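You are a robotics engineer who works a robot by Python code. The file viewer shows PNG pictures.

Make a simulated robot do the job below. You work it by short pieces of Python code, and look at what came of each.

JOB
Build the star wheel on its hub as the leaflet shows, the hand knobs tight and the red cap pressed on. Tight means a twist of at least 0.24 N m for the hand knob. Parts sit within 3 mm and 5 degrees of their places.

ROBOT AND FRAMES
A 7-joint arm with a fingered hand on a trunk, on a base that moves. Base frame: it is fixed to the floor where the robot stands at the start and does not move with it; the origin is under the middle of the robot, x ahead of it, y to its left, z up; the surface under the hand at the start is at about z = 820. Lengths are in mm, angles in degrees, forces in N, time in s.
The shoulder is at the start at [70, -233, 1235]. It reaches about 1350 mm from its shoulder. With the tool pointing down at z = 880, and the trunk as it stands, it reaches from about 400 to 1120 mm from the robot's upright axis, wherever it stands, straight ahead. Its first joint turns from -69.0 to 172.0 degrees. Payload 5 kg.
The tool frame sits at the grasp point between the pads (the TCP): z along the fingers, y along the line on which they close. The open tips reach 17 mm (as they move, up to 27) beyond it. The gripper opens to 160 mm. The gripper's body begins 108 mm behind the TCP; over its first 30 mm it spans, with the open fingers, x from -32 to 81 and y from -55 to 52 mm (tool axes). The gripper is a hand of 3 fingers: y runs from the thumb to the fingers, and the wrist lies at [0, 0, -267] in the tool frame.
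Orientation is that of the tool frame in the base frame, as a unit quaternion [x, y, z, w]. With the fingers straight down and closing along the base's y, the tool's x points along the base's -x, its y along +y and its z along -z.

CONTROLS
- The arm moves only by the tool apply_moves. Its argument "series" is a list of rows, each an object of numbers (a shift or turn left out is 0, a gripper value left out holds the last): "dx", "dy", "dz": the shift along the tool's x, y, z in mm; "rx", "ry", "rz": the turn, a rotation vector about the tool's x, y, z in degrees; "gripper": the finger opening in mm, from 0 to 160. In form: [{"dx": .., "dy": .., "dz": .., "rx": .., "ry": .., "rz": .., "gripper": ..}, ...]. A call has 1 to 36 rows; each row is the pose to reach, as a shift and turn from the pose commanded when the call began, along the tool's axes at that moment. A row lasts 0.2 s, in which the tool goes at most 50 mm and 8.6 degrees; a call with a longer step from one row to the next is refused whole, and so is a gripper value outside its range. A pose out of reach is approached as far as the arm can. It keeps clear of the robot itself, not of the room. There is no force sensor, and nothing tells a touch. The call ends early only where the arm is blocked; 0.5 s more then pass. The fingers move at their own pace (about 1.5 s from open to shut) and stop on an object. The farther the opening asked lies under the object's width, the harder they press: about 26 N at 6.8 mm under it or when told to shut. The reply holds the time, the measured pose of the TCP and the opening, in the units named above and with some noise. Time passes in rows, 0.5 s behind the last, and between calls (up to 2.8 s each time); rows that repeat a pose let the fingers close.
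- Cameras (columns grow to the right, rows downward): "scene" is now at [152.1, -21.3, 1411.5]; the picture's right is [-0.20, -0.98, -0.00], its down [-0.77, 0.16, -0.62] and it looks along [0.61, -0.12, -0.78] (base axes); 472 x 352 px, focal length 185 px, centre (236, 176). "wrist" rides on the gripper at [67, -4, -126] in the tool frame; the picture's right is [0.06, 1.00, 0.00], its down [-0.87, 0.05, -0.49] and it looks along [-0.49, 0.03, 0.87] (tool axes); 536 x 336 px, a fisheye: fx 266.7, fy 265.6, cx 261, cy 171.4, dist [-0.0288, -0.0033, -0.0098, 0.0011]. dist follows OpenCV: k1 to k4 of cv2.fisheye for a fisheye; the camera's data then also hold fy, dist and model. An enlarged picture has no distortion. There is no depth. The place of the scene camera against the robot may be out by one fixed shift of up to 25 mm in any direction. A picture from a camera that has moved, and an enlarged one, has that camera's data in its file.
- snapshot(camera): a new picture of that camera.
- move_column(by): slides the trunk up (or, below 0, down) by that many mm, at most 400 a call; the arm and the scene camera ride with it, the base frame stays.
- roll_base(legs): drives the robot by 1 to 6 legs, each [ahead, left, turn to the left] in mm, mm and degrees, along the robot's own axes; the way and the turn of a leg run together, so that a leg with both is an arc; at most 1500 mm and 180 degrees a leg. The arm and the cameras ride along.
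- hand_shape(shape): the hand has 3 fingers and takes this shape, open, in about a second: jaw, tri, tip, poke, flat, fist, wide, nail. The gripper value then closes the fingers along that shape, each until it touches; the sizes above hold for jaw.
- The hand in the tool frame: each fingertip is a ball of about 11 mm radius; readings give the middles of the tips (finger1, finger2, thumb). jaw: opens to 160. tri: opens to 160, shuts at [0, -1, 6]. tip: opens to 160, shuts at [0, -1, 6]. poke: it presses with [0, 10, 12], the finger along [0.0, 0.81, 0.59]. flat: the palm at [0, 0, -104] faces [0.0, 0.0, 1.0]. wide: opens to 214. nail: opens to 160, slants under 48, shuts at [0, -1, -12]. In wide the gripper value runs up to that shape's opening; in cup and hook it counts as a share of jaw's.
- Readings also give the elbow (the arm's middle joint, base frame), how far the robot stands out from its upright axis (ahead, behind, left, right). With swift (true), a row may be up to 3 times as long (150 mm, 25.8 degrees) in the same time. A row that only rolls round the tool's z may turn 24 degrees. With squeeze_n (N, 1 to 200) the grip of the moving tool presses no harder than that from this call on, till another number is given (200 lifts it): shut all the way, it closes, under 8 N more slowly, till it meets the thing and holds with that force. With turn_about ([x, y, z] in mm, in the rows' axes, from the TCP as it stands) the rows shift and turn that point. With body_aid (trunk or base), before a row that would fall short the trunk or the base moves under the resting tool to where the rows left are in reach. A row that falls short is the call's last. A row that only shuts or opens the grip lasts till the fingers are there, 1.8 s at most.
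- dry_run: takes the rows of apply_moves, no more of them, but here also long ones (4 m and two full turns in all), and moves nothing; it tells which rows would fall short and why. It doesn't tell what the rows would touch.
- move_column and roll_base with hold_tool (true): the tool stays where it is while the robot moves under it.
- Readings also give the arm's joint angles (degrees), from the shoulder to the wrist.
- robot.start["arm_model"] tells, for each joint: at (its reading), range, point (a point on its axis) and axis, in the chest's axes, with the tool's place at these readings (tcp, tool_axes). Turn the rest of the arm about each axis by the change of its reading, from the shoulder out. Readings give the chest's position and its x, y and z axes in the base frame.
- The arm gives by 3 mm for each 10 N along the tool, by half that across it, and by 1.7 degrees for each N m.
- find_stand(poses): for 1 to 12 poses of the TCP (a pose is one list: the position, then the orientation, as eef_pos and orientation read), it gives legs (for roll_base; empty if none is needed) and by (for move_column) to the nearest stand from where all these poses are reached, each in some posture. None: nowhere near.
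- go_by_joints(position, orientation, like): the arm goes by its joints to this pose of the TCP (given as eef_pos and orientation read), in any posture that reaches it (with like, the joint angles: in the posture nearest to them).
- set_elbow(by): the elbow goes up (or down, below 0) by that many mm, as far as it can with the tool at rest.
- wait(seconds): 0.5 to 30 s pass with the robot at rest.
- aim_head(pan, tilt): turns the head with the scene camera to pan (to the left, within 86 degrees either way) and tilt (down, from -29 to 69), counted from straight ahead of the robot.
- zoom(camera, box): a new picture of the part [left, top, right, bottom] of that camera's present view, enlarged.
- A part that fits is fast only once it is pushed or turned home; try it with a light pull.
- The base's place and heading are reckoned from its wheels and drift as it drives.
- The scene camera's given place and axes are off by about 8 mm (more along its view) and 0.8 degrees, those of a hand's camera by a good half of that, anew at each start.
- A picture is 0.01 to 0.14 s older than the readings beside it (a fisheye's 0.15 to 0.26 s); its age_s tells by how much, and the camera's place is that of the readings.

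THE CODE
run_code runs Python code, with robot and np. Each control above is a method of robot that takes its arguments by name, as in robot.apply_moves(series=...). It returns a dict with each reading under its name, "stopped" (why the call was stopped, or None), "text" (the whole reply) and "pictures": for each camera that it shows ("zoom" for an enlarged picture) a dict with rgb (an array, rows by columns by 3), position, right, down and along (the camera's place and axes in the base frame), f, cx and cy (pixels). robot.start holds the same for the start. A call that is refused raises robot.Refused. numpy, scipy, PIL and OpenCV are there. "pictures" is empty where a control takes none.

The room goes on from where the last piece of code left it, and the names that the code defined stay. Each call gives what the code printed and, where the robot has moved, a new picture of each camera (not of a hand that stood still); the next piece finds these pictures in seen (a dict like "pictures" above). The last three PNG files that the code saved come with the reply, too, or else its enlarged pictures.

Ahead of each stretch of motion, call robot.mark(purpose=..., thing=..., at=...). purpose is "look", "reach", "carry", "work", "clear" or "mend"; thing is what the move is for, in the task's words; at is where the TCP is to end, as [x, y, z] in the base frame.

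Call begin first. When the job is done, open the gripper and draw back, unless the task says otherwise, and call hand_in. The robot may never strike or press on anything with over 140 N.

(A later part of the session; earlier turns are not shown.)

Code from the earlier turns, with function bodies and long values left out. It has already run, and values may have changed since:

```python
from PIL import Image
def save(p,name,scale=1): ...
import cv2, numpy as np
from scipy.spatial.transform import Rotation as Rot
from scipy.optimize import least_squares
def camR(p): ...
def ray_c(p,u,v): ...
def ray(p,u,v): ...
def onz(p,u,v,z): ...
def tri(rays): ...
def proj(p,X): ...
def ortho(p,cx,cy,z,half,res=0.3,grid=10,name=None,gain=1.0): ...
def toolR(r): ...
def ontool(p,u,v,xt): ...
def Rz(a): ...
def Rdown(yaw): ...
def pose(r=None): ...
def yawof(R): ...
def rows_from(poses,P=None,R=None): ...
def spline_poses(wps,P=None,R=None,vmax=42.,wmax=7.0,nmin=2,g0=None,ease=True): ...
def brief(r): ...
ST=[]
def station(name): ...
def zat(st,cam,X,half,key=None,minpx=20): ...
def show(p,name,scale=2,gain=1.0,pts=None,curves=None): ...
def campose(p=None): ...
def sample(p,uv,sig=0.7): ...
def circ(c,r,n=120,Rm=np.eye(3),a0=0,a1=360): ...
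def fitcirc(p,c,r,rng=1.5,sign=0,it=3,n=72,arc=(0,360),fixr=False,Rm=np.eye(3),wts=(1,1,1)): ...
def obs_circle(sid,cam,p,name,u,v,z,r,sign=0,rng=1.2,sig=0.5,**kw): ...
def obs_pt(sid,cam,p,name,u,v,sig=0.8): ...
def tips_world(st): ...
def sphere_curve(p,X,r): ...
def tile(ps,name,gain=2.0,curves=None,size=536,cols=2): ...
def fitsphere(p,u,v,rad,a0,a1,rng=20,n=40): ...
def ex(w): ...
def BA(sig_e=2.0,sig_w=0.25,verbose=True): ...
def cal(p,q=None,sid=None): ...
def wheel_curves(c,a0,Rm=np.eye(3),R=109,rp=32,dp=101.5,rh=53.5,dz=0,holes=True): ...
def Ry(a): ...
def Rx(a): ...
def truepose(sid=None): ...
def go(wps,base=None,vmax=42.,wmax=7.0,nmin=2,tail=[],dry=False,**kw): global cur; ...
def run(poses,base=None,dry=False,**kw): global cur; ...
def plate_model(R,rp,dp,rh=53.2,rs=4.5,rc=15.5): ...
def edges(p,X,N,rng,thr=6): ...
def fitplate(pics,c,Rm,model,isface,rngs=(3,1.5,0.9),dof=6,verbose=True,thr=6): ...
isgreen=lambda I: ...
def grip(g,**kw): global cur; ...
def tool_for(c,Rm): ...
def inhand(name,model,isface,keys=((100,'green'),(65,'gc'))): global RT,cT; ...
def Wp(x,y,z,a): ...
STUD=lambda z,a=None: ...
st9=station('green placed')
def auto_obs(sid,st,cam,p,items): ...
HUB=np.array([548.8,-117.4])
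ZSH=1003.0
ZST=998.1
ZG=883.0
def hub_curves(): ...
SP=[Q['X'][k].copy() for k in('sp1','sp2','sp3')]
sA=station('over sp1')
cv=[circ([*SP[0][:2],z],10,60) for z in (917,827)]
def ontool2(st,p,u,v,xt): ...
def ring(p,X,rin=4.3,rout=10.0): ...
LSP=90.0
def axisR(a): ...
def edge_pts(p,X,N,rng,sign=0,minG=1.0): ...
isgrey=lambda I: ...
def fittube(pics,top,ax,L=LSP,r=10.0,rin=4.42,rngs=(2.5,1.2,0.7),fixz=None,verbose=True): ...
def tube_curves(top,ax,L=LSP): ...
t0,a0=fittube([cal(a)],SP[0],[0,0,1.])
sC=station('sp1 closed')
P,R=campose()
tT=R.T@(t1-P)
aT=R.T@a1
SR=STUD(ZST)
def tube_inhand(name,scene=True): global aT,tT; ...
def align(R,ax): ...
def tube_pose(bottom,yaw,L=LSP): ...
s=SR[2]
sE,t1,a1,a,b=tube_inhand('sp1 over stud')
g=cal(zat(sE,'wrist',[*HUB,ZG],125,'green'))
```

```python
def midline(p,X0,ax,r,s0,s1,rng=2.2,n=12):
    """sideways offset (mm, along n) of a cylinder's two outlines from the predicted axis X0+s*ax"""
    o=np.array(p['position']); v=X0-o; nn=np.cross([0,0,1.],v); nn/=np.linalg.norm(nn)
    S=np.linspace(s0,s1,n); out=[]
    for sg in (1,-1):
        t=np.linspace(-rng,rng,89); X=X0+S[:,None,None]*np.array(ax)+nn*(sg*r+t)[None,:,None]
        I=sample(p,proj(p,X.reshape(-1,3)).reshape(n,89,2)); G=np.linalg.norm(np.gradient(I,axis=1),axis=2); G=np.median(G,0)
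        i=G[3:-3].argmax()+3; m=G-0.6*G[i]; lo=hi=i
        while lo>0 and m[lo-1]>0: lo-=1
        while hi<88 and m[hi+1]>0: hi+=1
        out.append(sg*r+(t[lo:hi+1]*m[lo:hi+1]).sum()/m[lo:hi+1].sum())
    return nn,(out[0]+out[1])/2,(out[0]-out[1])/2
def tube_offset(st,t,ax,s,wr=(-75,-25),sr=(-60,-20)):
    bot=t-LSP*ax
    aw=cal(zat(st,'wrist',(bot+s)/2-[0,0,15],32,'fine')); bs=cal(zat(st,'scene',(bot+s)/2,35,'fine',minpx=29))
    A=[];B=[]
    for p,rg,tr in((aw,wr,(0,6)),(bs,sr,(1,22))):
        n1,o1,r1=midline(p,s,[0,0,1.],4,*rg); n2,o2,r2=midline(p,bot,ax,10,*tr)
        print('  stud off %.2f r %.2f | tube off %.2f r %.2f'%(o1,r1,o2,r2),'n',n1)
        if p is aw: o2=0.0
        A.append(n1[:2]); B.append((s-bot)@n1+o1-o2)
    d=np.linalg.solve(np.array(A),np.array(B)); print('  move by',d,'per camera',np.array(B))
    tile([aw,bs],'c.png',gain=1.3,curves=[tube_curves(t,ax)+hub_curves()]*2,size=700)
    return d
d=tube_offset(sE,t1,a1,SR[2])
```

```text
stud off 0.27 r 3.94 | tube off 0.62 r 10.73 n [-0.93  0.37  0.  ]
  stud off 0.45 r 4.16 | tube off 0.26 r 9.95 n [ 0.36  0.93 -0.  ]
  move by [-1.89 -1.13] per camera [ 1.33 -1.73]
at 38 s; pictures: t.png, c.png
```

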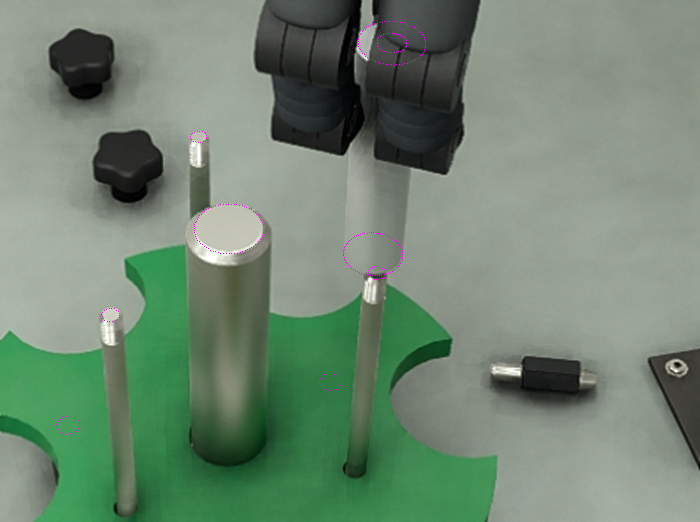

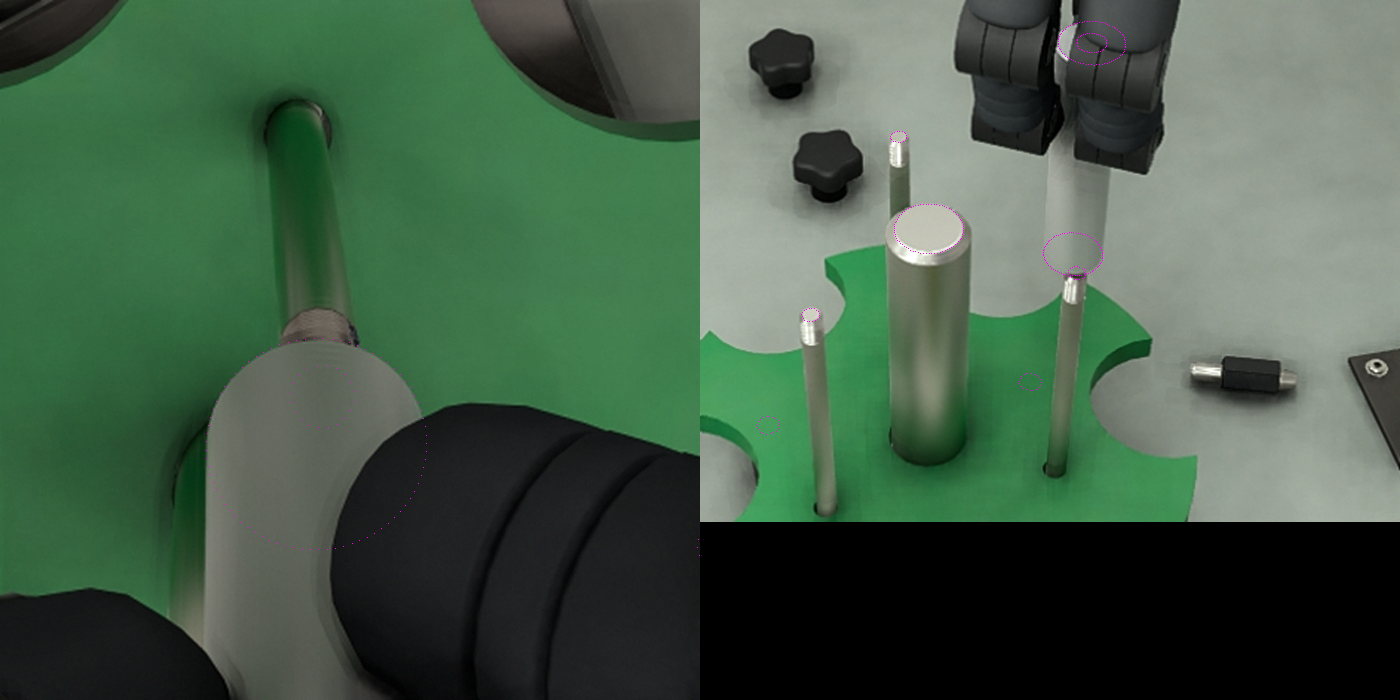

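```python
def show(p,name,scale=2,gain=1.0,pts=None,curves=None):
    im=np.clip(p['rgb']*float(gain),0,255).astype(np.uint8)
    im=cv2.resize(im,None,fx=scale,fy=scale,interpolation=cv2.INTER_CUBIC)
    for c in (curves or []):
        uv=proj(p,c)*scale-0.5
        for u,v in uv:
            if abs(u)<5000 and abs(v)<5000: cv2.circle(im,(int(round(u)),int(round(v))),0,(255,0,255),-1)
    if pts is not None:
        for u,v in proj(p,pts)*scale-0.5: cv2.drawMarker(im,(int(round(u)),int(round(v))),(255,255,0),cv2.MARKER_CROSS,9,1)
    if name: Image.fromarray(im).save(name)
    return im
def tile(ps,name,gain=2.0,curves=None,size=536,cols=2):
    ims=[]
    for i,p in enumerate(ps):
        im=show(p,None,scale=size/p['rgb'].shape[1],gain=gain if np.isscalar(gain) else gain[i],curves=None if curves is None else curves[i])
        out=np.zeros((size,size,3),np.uint8); out[:im.shape[0],:im.shape[1]]=im[:size,:size]; ims.append(out)
    while len(ims)%cols: ims.append(np.zeros((size,size,3),np.uint8))
    Image.fromarray(np.vstack([np.hstack(ims[i:i+cols]) for i in range(0,len(ims),cols)])).save(name)
def tube_inhand(name,rngs=(4,2.5,1.2,0.7)):
    global tT,aT
    st=station(name); P,R=campose(st['wrist']); t=P+R@tT; ax=R@aT
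    a=cal(zat(st,'wrist',t-25*ax,45,'sp')); b=cal(zat(st,'scene',t-60*ax,70,'sp'))
    t,ax=fittube([a],t,ax,rngs=rngs); tT=R.T@(t-P); aT=R.T@ax; print('  in tool',tT,np.degrees(aT))
    tile([a,b],'a.png',gain=1.3,curves=[tube_curves(t,ax)+hub_curves()]*2,size=750)
    return st,t,ax,a,b
def sink(t,ax,d,dzs):
    P,R=campose(); bot=t-LSP*ax+np.r_[d,0]; R2=align(R,ax)
    P2=bot-R2@(tT-LSP*aT)
    return run([(P2-[0,0,z],R2,None) for z in dzs],(P,R))
sink(t1,a1,d,(1,3,5,7.5,10,13,16,20))
sF,t1,a1,a,b=tube_inhand('sp1 started')
```

```text
t 40.0 pos [523.0, -167.5, 1055.0] yaw 58.43 zax [ -2.49   3.64 -99.9 ] g 7.7 tips [[14.8, 13.3, 5.7], [-15.3, 14.1, 6.2], [-0.2, -13.4, 4.9]] 
   j [136.6, 39.9, -120.4, 136.4, -64.0, 26.2, 34.8] chest [5.4, -5.5, 1233.7] xy [-0.2, 2.1, -0.1] stopped None
   !! ["joints allow a turn about the tool's z of: [130.0, -200.0]"]
   campose [ 522.21 -166.18 1055.12] yaw 58.37 err to goal [-2.52 -1.3  -0.7 ] [ 0.1   0.08 -0.03]
cam in tool [  66.16   -2.62 -126.12] rot diff [-0.03  0.06  0.06]
  tube top [ 517.31 -163.63 1075.13] bottom [ 520.4  -164.01  985.18] tilt [-1.97  0.24] n [21, 6, 30, 36] res 0.12
  in tool [  0.06   6.32 -19.77] [ -0.14   4.14 -57.15]
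at 40 s; pictures: scene, wrist, a.png
```

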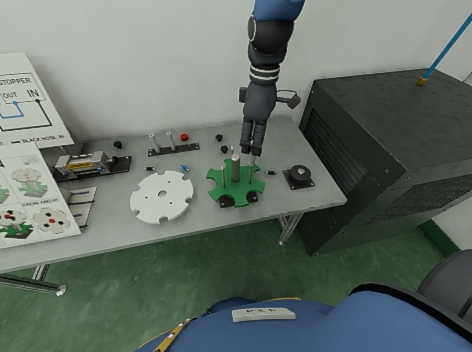

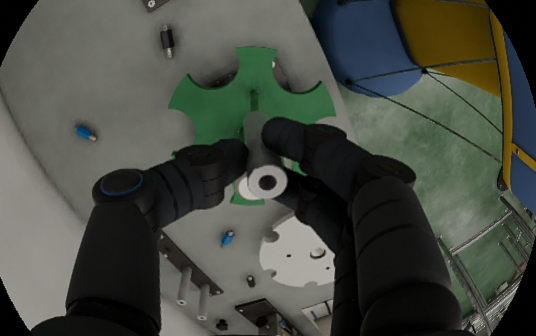

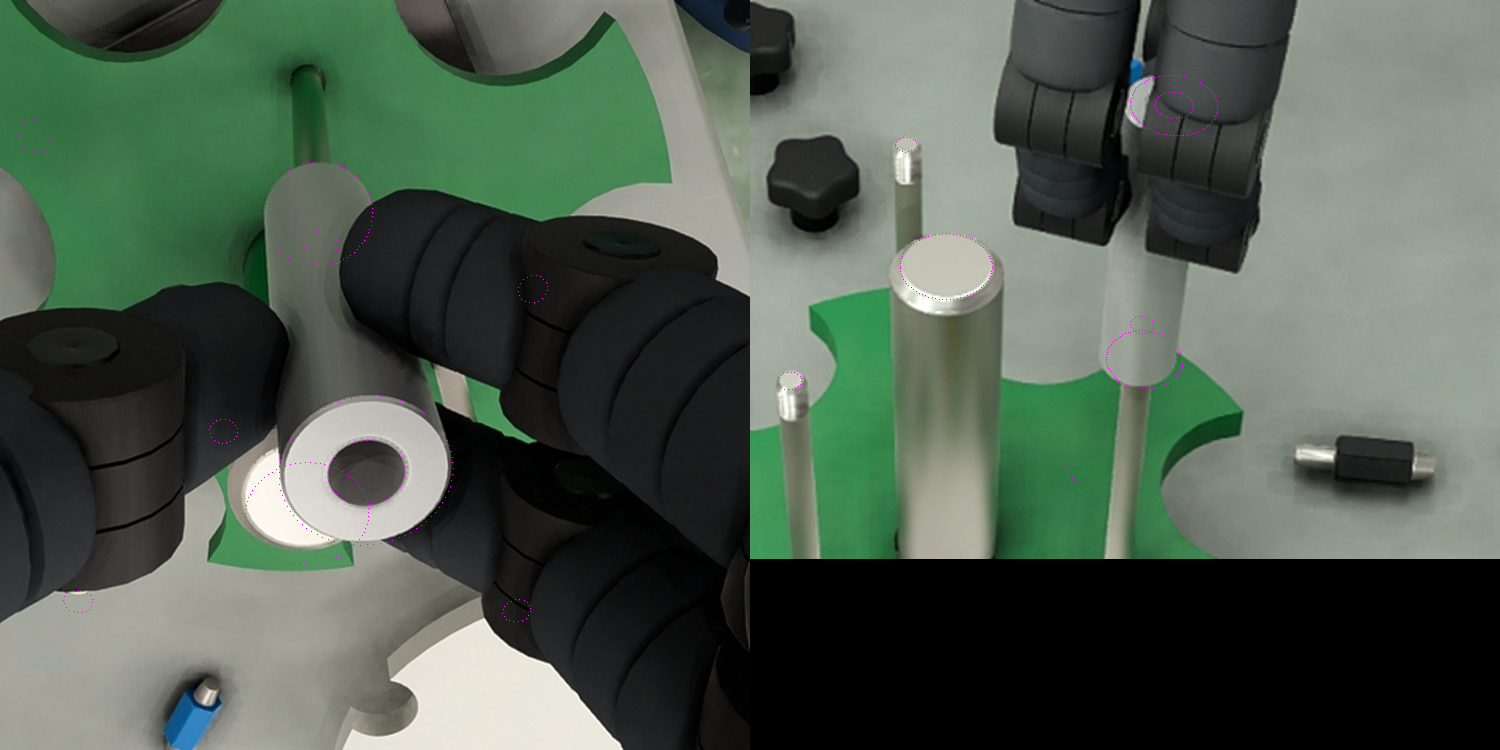

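```python
P,R=campose()
dd=-np.r_[a1[:2],0]*65
run([(P+dd*min(1,z/8)-[0,0,z],R,None) for z in (3,8,16,27,40,54,68,81,92,99,102)],(P,R))
sG,t1,a1,a,b=tube_inhand('sp1 down')
```

```text
t 42.5 pos [524.8, -167.0, 954.4] yaw 58.43 zax [ -2.49   3.64 -99.9 ] g 7.8 tips [[14.8, 13.3, 5.7], [-15.2, 13.4, 6.4], [-0.2, -13.4, 4.9]] 
   j [127.6, 38.2, -125.0, 137.2, -60.5, 13.8, 35.2] chest [4.1, -5.3, 1235.5] xy [-0.2, 2.1, -0.1] stopped None
   !! ["joints allow a turn about the tool's z of: [130.0, -200.0]"]
   campose [ 525.81 -166.2   954.71] yaw 58.45 err to goal [1.36 0.25 1.59] [ 0.11 -0.13  0.08]
cam in tool [  66.01   -4.4  -126.19] rot diff [ 0.03 -0.1  -0.02]
  tube top [ 521.49 -164.15  974.96] bottom [ 522.76 -162.98  884.97] tilt [-0.8  -0.74] n [4, 9, 29, 30] res 0.26
  in tool [  0.11   5.55 -20.05] [ -0.08   2.58 -57.24]
at 42 s; pictures: scene, wrist, a.png
```

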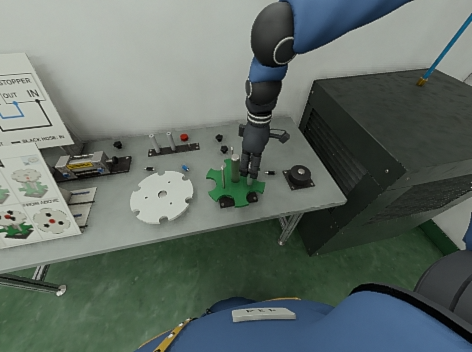

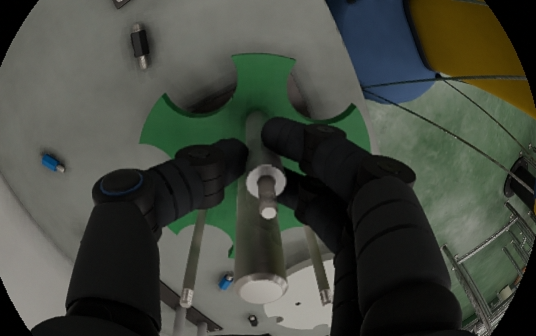

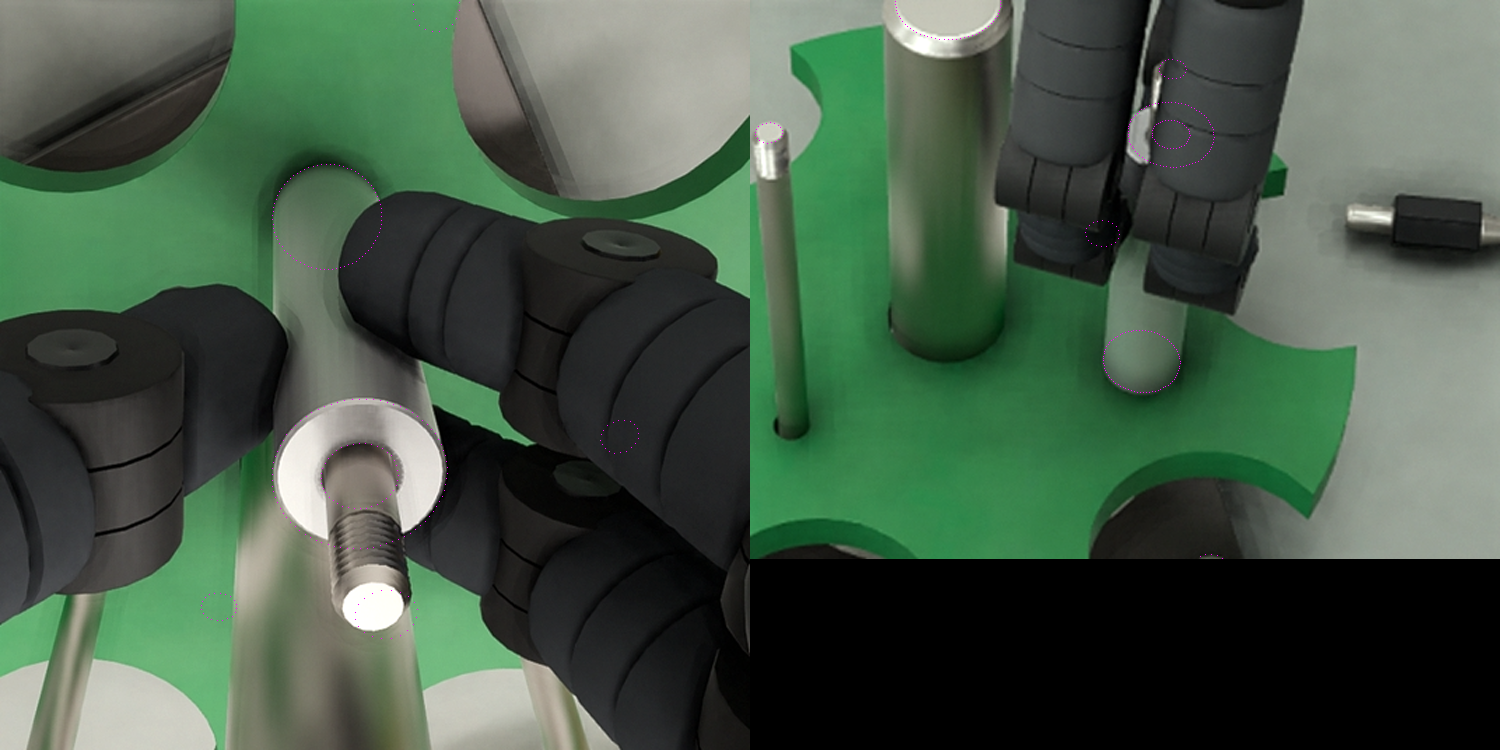

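```python
P,R=campose()
robot.mark(purpose='clear',thing='first spacer',at=[526,-166,1035])
run([(P,R,40),(P+[0,0,8],R,40),(P+[0,0,32],R,42),(P+[0,0,62],R,42),(P+[6,3,84],R,42)],(P,R))
robot.mark(purpose='reach',thing='second spacer',at=[830,102,897])
Rs=Rdown(42); Ps=np.r_[SP[1][:2],897]-3.6*Rs[:,1]
go([((650,-70,1045),Rdown(52),42),((805,82,985),Rs,42),(Ps+[0,0,55],Rs,42),(Ps+[0,0,38],Rs,42)],vmax=42)
def look_spacer(i,name):
    st=station(name); a=cal(zat(st,'wrist',SP[i]-[0,0,30],55,'sp')); b=cal(zat(st,'scene',SP[i]-[0,0,20],70,'sp'))
    c,_,_=fitcirc(a,SP[i],4.42,3.5,1)
    t,ax=fittube([a],c,[0,0,1.],fixz=(916.5,1.0))
    tile([a,b],'a.png',gain=1.3,curves=[tube_curves(t,ax)]*2,size=750)
    return t,ax
t1,a1=look_spacer(1,'over sp2')
```

```text
t 44.9 pos [531.8, -163.6, 1038.7] yaw 58.43 zax [ -2.49   3.64 -99.9 ] g 42.5 tips [[15.1, 30.4, 5.2], [-15.2, 32.0, 5.8], [-0.8, -33.0, 4.9]] 
   j [135.0, 38.9, -121.7, 135.6, -62.9, 24.1, 34.6] chest [4.2, -5.3, 1235.8] xy [-0.2, 2.1, -0.1] stopped None
   !! ["joints allow a turn about the tool's z of: [130.0, -200.0]"]
   campose [ 531.56 -162.88 1038.65] yaw 58.35 err to goal [-0.25  0.32 -0.05] [-0.01  0.07 -0.1 ]
t 47.8 pos [832.2, 100.6, 931.5] yaw 41.94 zax [  -0.42   -0.59 -100.  ] g 42.5 tips [[15.1, 30.4, 5.2], [-15.2, 32.0, 5.8], [-0.8, -33.0, 4.9]] 
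   j [114.5, 2.8, -123.3, 82.7, -61.5, 28.1, 37.7] chest [6.5, -1.6, 1235.1] xy [-0.2, 2.1, -0.1] stopped None
   !! ["joints allow a turn about the tool's z of: [140.0, -220.0]"]
   campose [832.46 102.48 932.  ] yaw 42.09 err to goal [-0.04  0.9  -3.  ] [-0.36  0.12  0.09]
cam in tool [  65.69   -2.74 -126.44] rot diff [ 0.1  -0.07 -0.15]
  tube top [829.49 104.83 915.31] bottom [830.26 105.27 825.32] tilt [-0.49 -0.28] n [26, 40, 30, 36] res 0.22
at 48 s; pictures: scene, wrist, a.png
```

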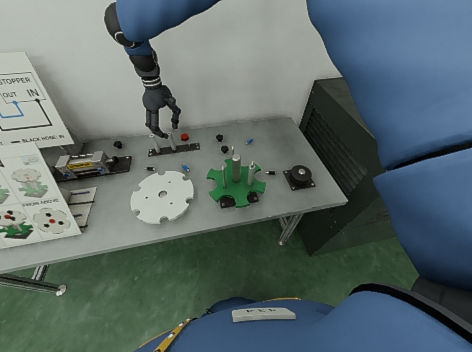

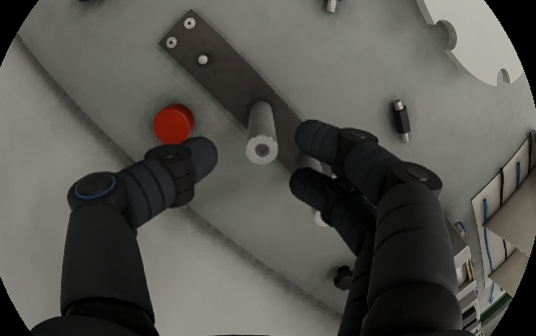

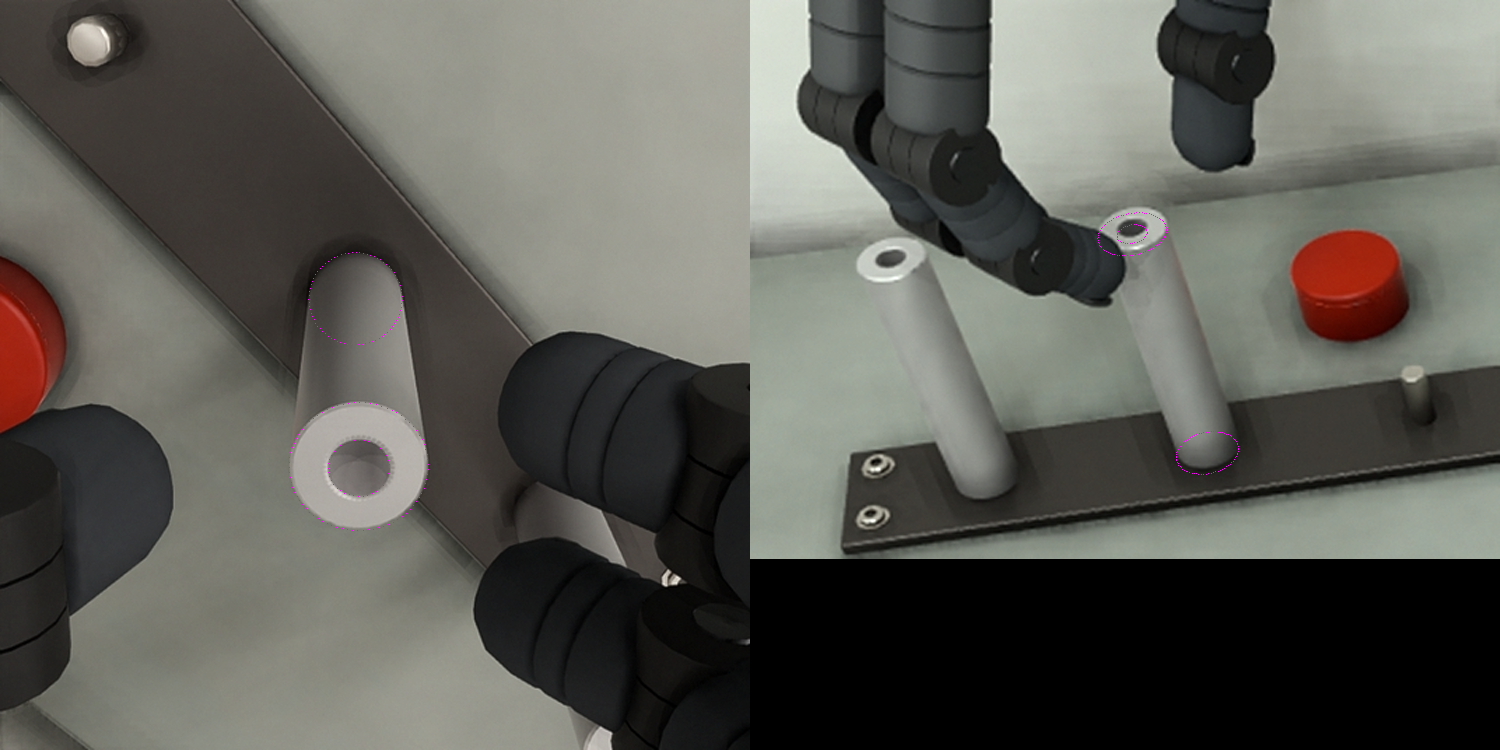

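```python
def pick_spacer(t,ax,yaw,stud):
    global tT,aT
    P,R=campose(); Rs=Rdown(yaw); Ps=(t-25*ax)+[0,0,5.5]-4.2*Rs[:,1]
    ps=spline_poses([(Ps,Rs,None)],P,R,vmax=14)+[(Ps,Rs,0)]
    run(ps,(P,R),squeeze_n=15)
    robot.mark(purpose='carry',thing='spacer',at=[round(stud[0]),round(stud[1]),953])
    P,R=campose()
    run([(P+[0,0,z],R,None) for z in (3,9,18,30,46,66,86,100)],(P,R))
    tT=np.array([0,5.2,-19.7]); aT=np.array([0,0.03,-1.]); aT/=np.linalg.norm(aT)
    return tube_inhand('lifted')
sD,t1,a1,a,b=pick_spacer(t1,a1,42,SR[0])
```

```text
t 51.0 pos [830.9, 102.4, 896.9] yaw 41.94 zax [  -0.4     0.49 -100.  ] g 8.4 tips [[14.9, 16.3, 6.1], [-14.7, 13.2, 6.1], [0.1, -14.8, 5.4]] 
   j [112.2, 3.0, -124.1, 83.1, -59.5, 25.8, 38.4] chest [6.1, -2.2, 1236.0] xy [-0.2, 2.1, -0.1] stopped None
   !! ["joints allow a turn about the tool's z of: [140.0, -220.0]"]
   campose [832.11 101.71 896.12] yaw 42.07 err to goal [-0.4  -0.12  0.3 ] [0.25 0.11 0.07]
t 53.1 pos [831.8, 102.0, 996.6] yaw 41.94 zax [  -0.21    0.56 -100.  ] g 8.8 tips [[14.1, 15.5, 5.1], [-15.4, 11.7, 5.6], [-0.5, -14.1, 4.0]] 
   j [118.5, 3.5, -121.8, 82.8, -63.5, 31.8, 36.7] chest [5.8, -2.1, 1235.6] xy [-0.2, 2.1, -0.1] stopped None
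   !! ["joints allow a turn about the tool's z of: [140.0, -220.0]"]
   campose [831.47 101.18 996.47] yaw 42.09 err to goal [-0.64 -0.53  0.35] [-0.02 -0.08  0.03]
cam in tool [  67.8    -4.28 -125.87] rot diff [ 0.13 -0.01 -0.15]
  tube top [ 826.21  105.05 1016.34] bottom [829.75 100.61 926.52] tilt [-2.25  2.82] n [21, 11, 30, 36] res 0.23
  in tool [  1.26   6.46 -19.85] [ -0.35   3.8  -57.17]
at 53 s; pictures: scene, wrist, a.png
```

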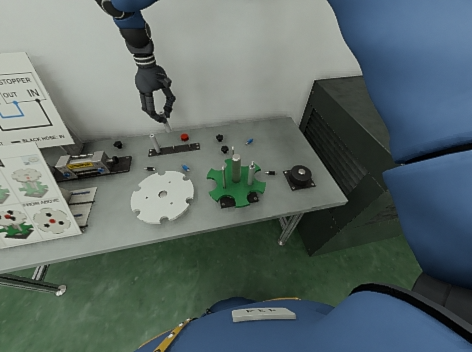

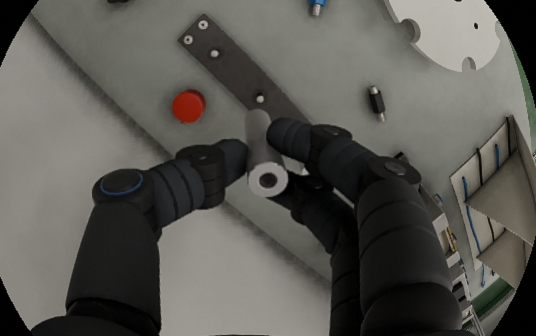

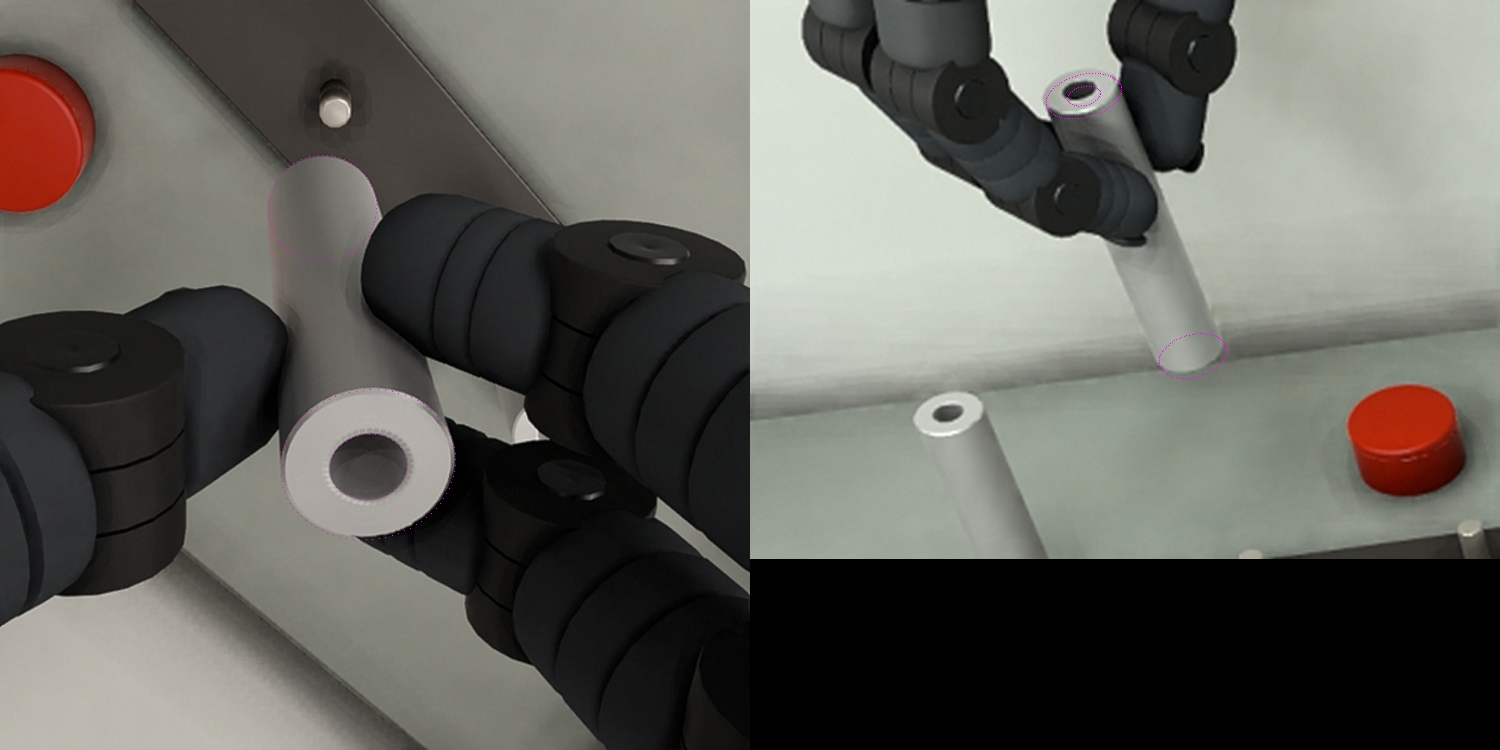

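```python
s=SR[0]
go([tube_pose([760,30,985],30),tube_pose([650,-80,1026],14),tube_pose([s[0]+2,s[1]+2,1024],10),tube_pose([s[0],s[1],1014],10),tube_pose([s[0],s[1],1003],10)],vmax=32)
sE,t1,a1,a,b=tube_inhand('sp2 over stud')
d=tube_offset(sE,t1,a1,s,sr=(-30,-16))
```

```text
t 56.1 pos [604.8, -123.2, 1072.1] yaw 10.00 zax [ -0.36   6.39 -99.8 ] g 8.5 tips [[14.8, 16.7, 6.6], [-15.4, 11.7, 5.6], [-0.5, -14.1, 4.0]] 
   j [129.5, 36.4, -113.6, 125.5, -68.8, 26.0, 78.1] chest [5.2, -4.5, 1235.2] xy [-0.2, 2.1, -0.1] stopped None
   !! ["joints allow a turn about the tool's z of: [90.0, -250.0]"]
   campose [ 603.88 -123.73 1072.72] yaw 10.04 err to goal [-0.35 -0.01 -0.05] [-0.21 -0.22  0.01]
cam in tool [  68.21   -4.18 -126.54] rot diff [ 0.09 -0.1  -0.04]
  tube top [ 601.57 -119.25 1092.77] bottom [ 601.82 -118.74 1002.78] tilt [-0.16 -0.32] n [22, 13, 30, 36] res 0.21
  in tool [  1.31   6.05 -19.73] [ -0.32   3.27 -57.2 ]
  stud off -0.97 r 4.04 | tube off -0.08 r 10.10 n [-0.38  0.92  0.  ]
  stud off -0.52 r 3.72 | tube off 1.34 r 9.91 n [ 0.21  0.98 -0.  ]
  move by [-1.21 -1.78] per camera [-1.19 -2.  ]
at 56 s; pictures: scene, wrist, a.png, c.png
```

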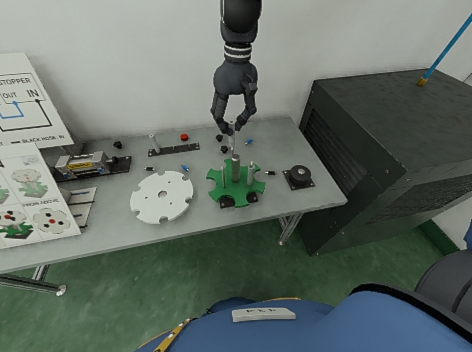

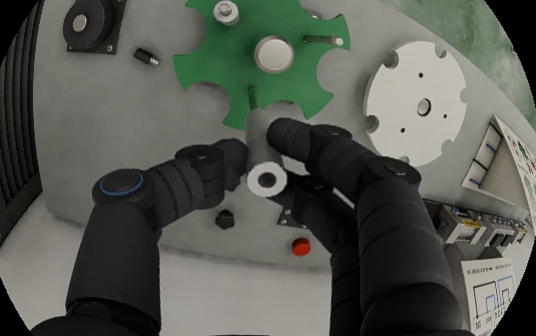

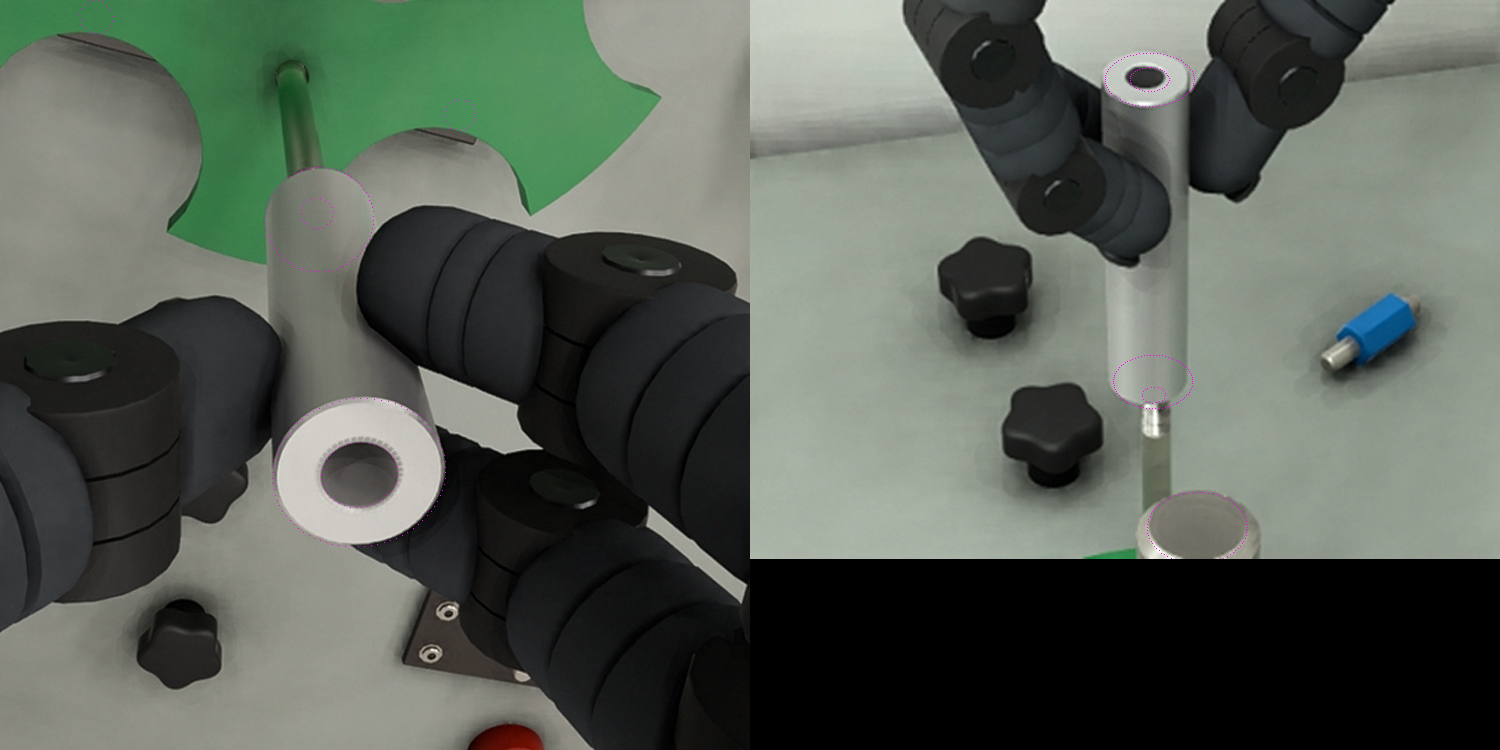

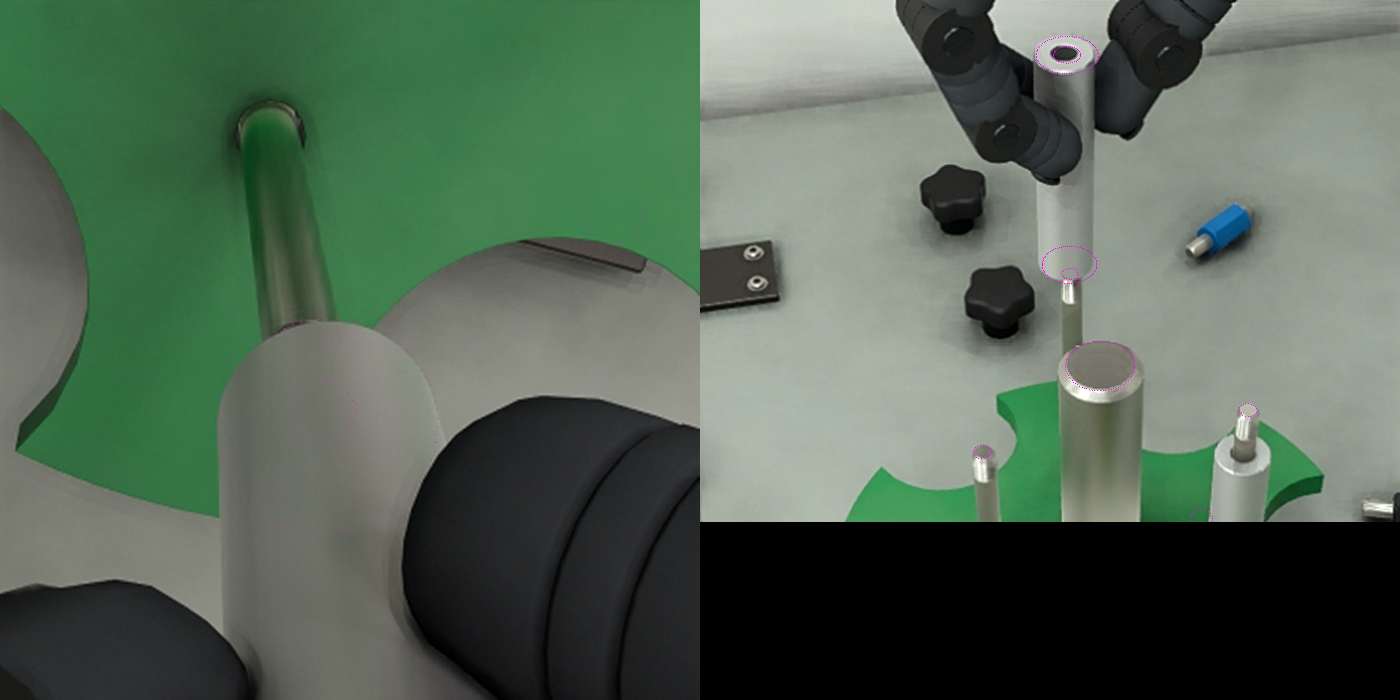

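```python
h=cal(zat(sE,'wrist',[540,-117,1000],55,'tops'))
offs=[]
c,rr,res=fitcirc(h,[*HUB,ZSH],12.1,2.0,-1); print('shaft',c[:2]-HUB,rr,res)
for k in (1,2):
    c,rr,res=fitcirc(h,SR[k],3,1.5,-1); print('stud',k,c-SR[k],rr,res)
print('bottom - stud',t1-LSP*a1-s)
show(h,'a.png',gain=1.3,curves=hub_curves())
```

```text
shaft [-1.25 -0.86] 11.738152856820987 0.10171826306858645
stud 1 [-0.67 -1.72  0.  ] 2.980566575740194 0.027743693698438987
stud 2 [-0.83 -0.99  0.  ] 2.9673770542210067 0.014946076468125957
bottom - stud [-0.16  0.17  4.68]
at 56 s; pictures: a.png
```

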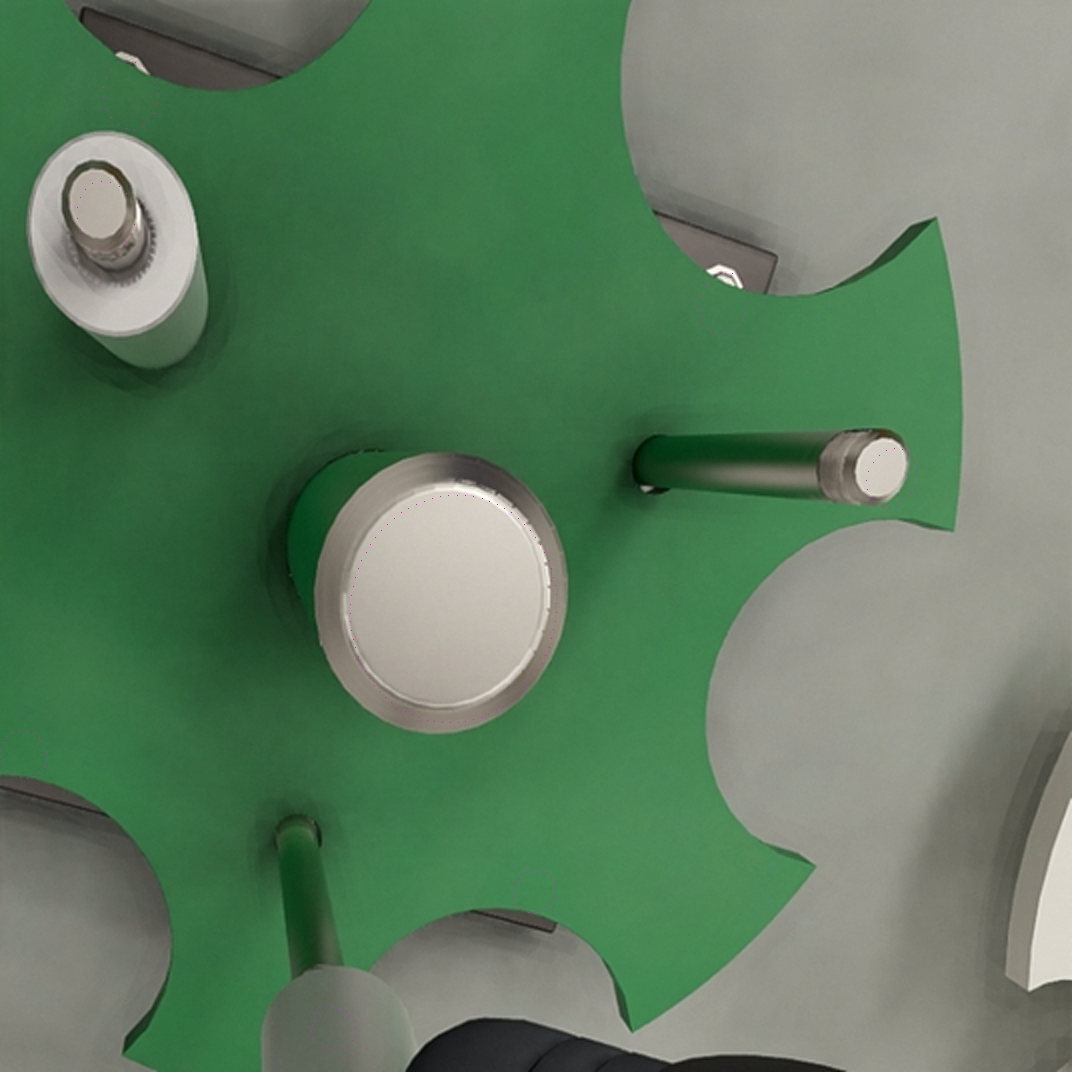

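```python
sink(t1,a1,np.array([-0.8,-1.65]),(0.5,2,4,6.5,9,12,15,19))
sF,t1,a1,a,b=tube_inhand('sp2 started')
```

```text
t 57.9 pos [603.6, -124.1, 1056.8] yaw 10.11 zax [ -0.53   5.97 -99.82] g 8.5 tips [[14.9, 15.2, 6.4], [-15.4, 11.7, 5.6], [-0.5, -14.1, 4.0]] 
   j [128.1, 36.3, -114.0, 125.9, -68.6, 24.4, 78.3] chest [3.8, -5.1, 1234.1] xy [-0.2, 2.1, -0.1] stopped None
   !! ["joints allow a turn about the tool's z of: [90.0, -250.0]"]
   campose [ 603.2  -123.8  1056.82] yaw 10.18 err to goal [-0.07  1.19  3.08] [-0.02 -0.11  0.15]
cam in tool [  67.59   -3.3  -125.88] rot diff [ 0.19 -0.12 -0.07]
  tube top [ 600.38 -119.19 1076.97] bottom [ 602.19 -119.37  986.99] tilt [-1.15  0.11] n [22, 11, 30, 36] res 0.17
  in tool [  1.82   6.16 -19.84] [  0.69   3.54 -57.18]
at 58 s; pictures: scene, wrist, a.png
```

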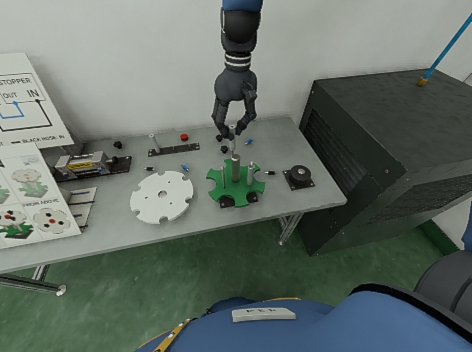

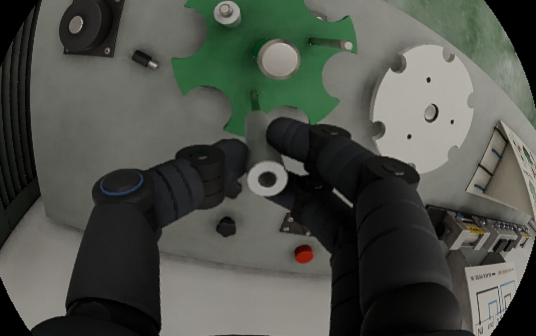

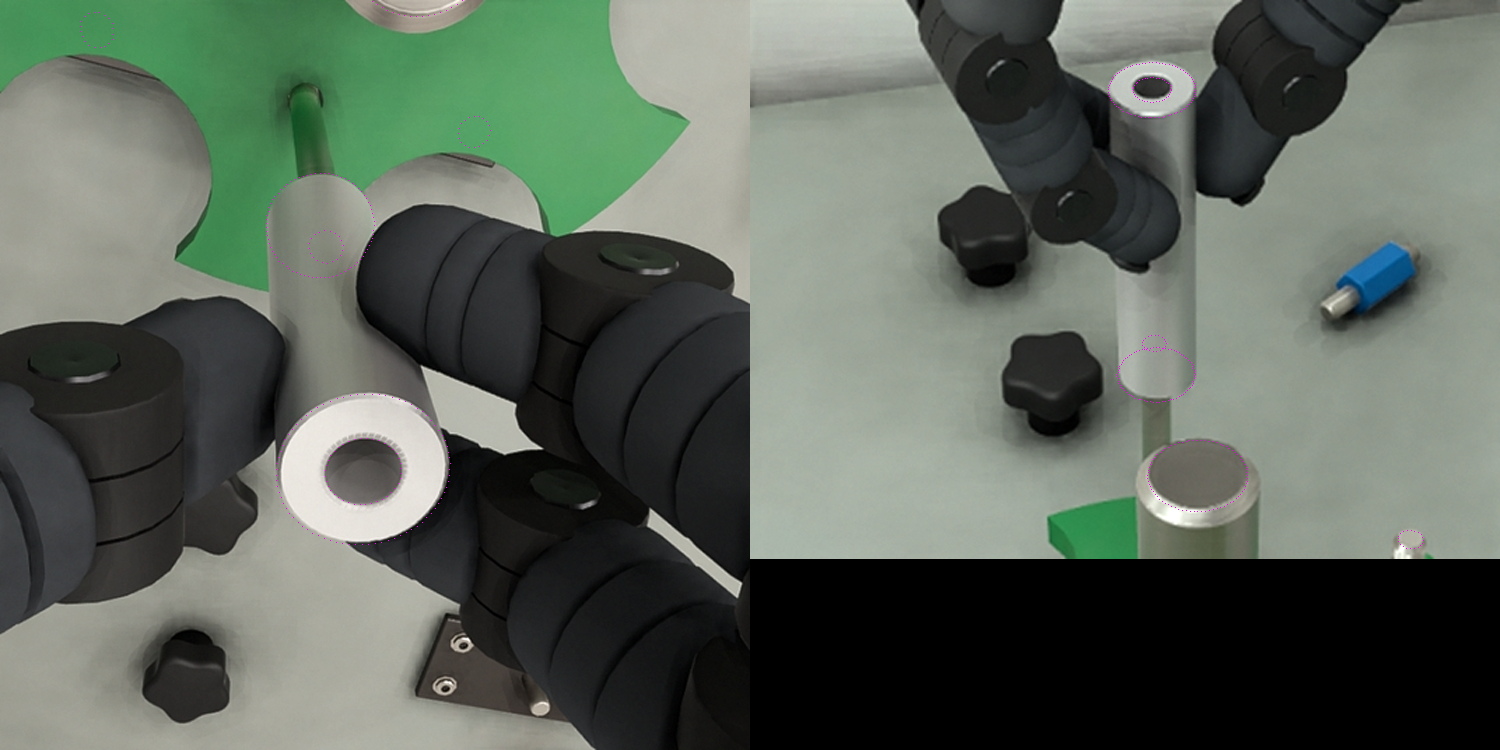

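```python
def slide_down(t,ax):
    P,R=campose(); dd=-np.r_[ax[:2],0]*65; H=(t-LSP*ax)[2]-883.5
    run([(P+dd*min(1,z/8)-[0,0,z*H/102],R,None) for z in (3,8,16,27,40,54,68,81,92,99,102)],(P,R))
    return tube_inhand('down')
sG,t1,a1,a,b=slide_down(t1,a1)
```

```text
t 60.5 pos [604.2, -124.6, 951.9] yaw 10.22 zax [ -0.32   5.79 -99.83] g 9.0 tips [[15.5, 14.9, 4.9], [-15.4, 11.7, 5.6], [-0.5, -14.1, 4.0]] 
   j [120.2, 35.3, -118.1, 126.9, -64.5, 13.9, 78.9] chest [3.4, -5.0, 1234.0] xy [-0.2, 2.1, -0.1] stopped None
   !! ["joints allow a turn about the tool's z of: [90.0, -250.0]"]
   campose [ 604.29 -124.63  953.14] yaw 10.13 err to goal [-0.22 -0.7  -0.19] [-0.04  0.06 -0.04]
cam in tool [  66.81   -3.66 -127.3 ] rot diff [0.09 0.05 0.09]
  tube top [ 598.26 -121.46  981.59] bottom [ 600.18 -120.52  891.61] tilt [-1.22 -0.6 ] n [0, 6, 30, 27] res 0.42
  in tool [  5.2    5.77 -28.2 ] [  0.95   2.83 -57.22]
at 60 s; pictures: scene, wrist, a.png
```

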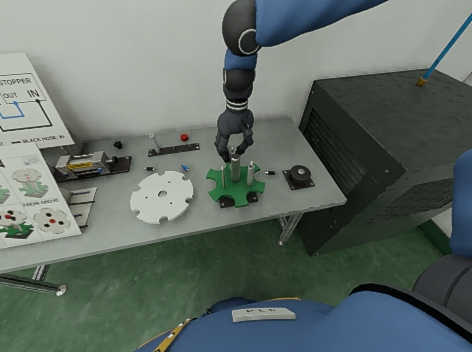

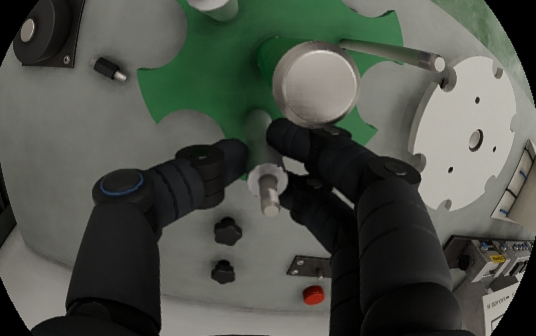

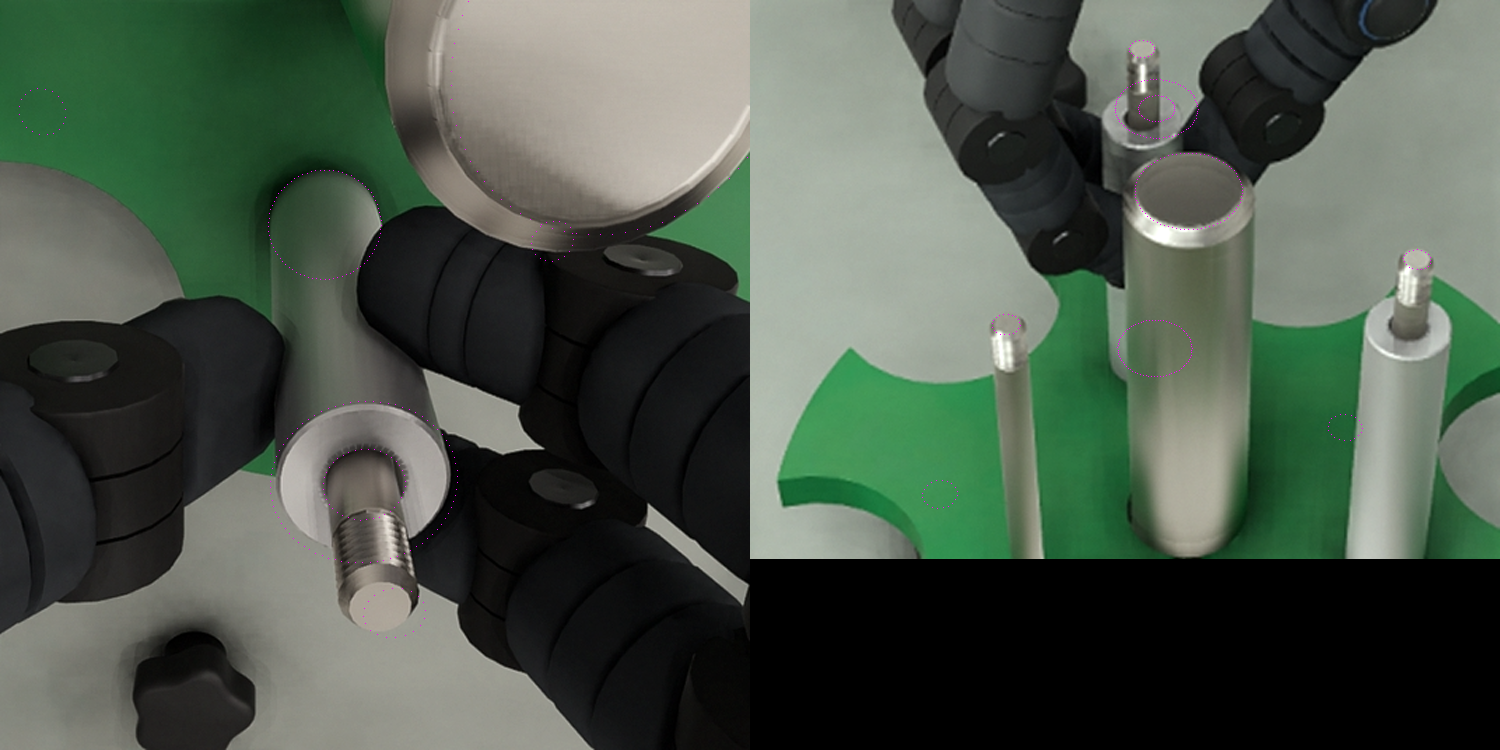

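```python
P,R=campose()
robot.mark(purpose='clear',thing='second spacer',at=[607,-122,1035])
run([(P,R,40),(P+[0,0,8],R,40),(P+[0,0,32],R,42),(P+[0,0,62],R,42),(P+[5,4,82],R,42)],(P,R))
robot.mark(purpose='reach',thing='third spacer',at=[830,170,897])
Rs=Rdown(-25); Ps=np.r_[SP[2][:2],897]-4.2*Rs[:,1]
go([((700,0,1030),Rdown(-5),42),((815,150,980),Rs,42),(Ps+[0,0,55],Rs,42),(Ps+[0,0,38],Rs,42)],vmax=42)
t1,a1=look_spacer(2,'over sp3')
st=ST[-1]; k3w=zat(st,'wrist',[865,310,835],45,'k3')
```

```text
t 62.8 pos [608.2, -119.6, 1032.5] yaw 10.22 zax [ -0.5    5.57 -99.84] g 41.1 tips [[15.1, 31.4, 6.5], [-14.6, 30.8, 5.9], [-0.5, -33.2, 5.1]] 
   j [126.3, 35.5, -115.0, 125.6, -67.5, 22.2, 78.5] chest [5.9, -3.5, 1233.8] xy [-0.2, 2.1, -0.1] stopped None
   !! ["joints allow a turn about the tool's z of: [90.0, -250.0]"]
   campose [ 607.76 -119.12 1031.21] yaw 10.15 err to goal [-1.53  1.51 -3.93] [0.09 0.06 0.02]
t 65.7 pos [832.2, 167.8, 936.3] yaw -25.29 zax [  -0.15    0.24 -100.  ] g 41.2 tips [[15.1, 31.4, 6.5], [-14.6, 30.8, 5.9], [-0.5, -33.2, 5.1]] 
   j [110.4, -1.4, -116.3, 75.9, -68.8, 26.0, 102.8] chest [5.8, -2.0, 1232.2] xy [-0.2, 2.1, -0.1] stopped None
   !! ["joints allow a turn about the tool's z of: [70.0, -290.0]"]
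   campose [832.61 167.77 936.27] yaw -25.28 err to goal [ 2.64 -2.4   1.27] [-0.01  0.13 -0.28]
cam in tool [  66.68   -3.53 -125.95] rot diff [ 0.15 -0.03 -0.01]
  tube top [830.69 174.24 914.98] bottom [831.4  174.35 824.98] tilt [-0.45 -0.07] n [40, 39, 30, 36] res 0.13
at 66 s; pictures: scene, wrist, a.png
```

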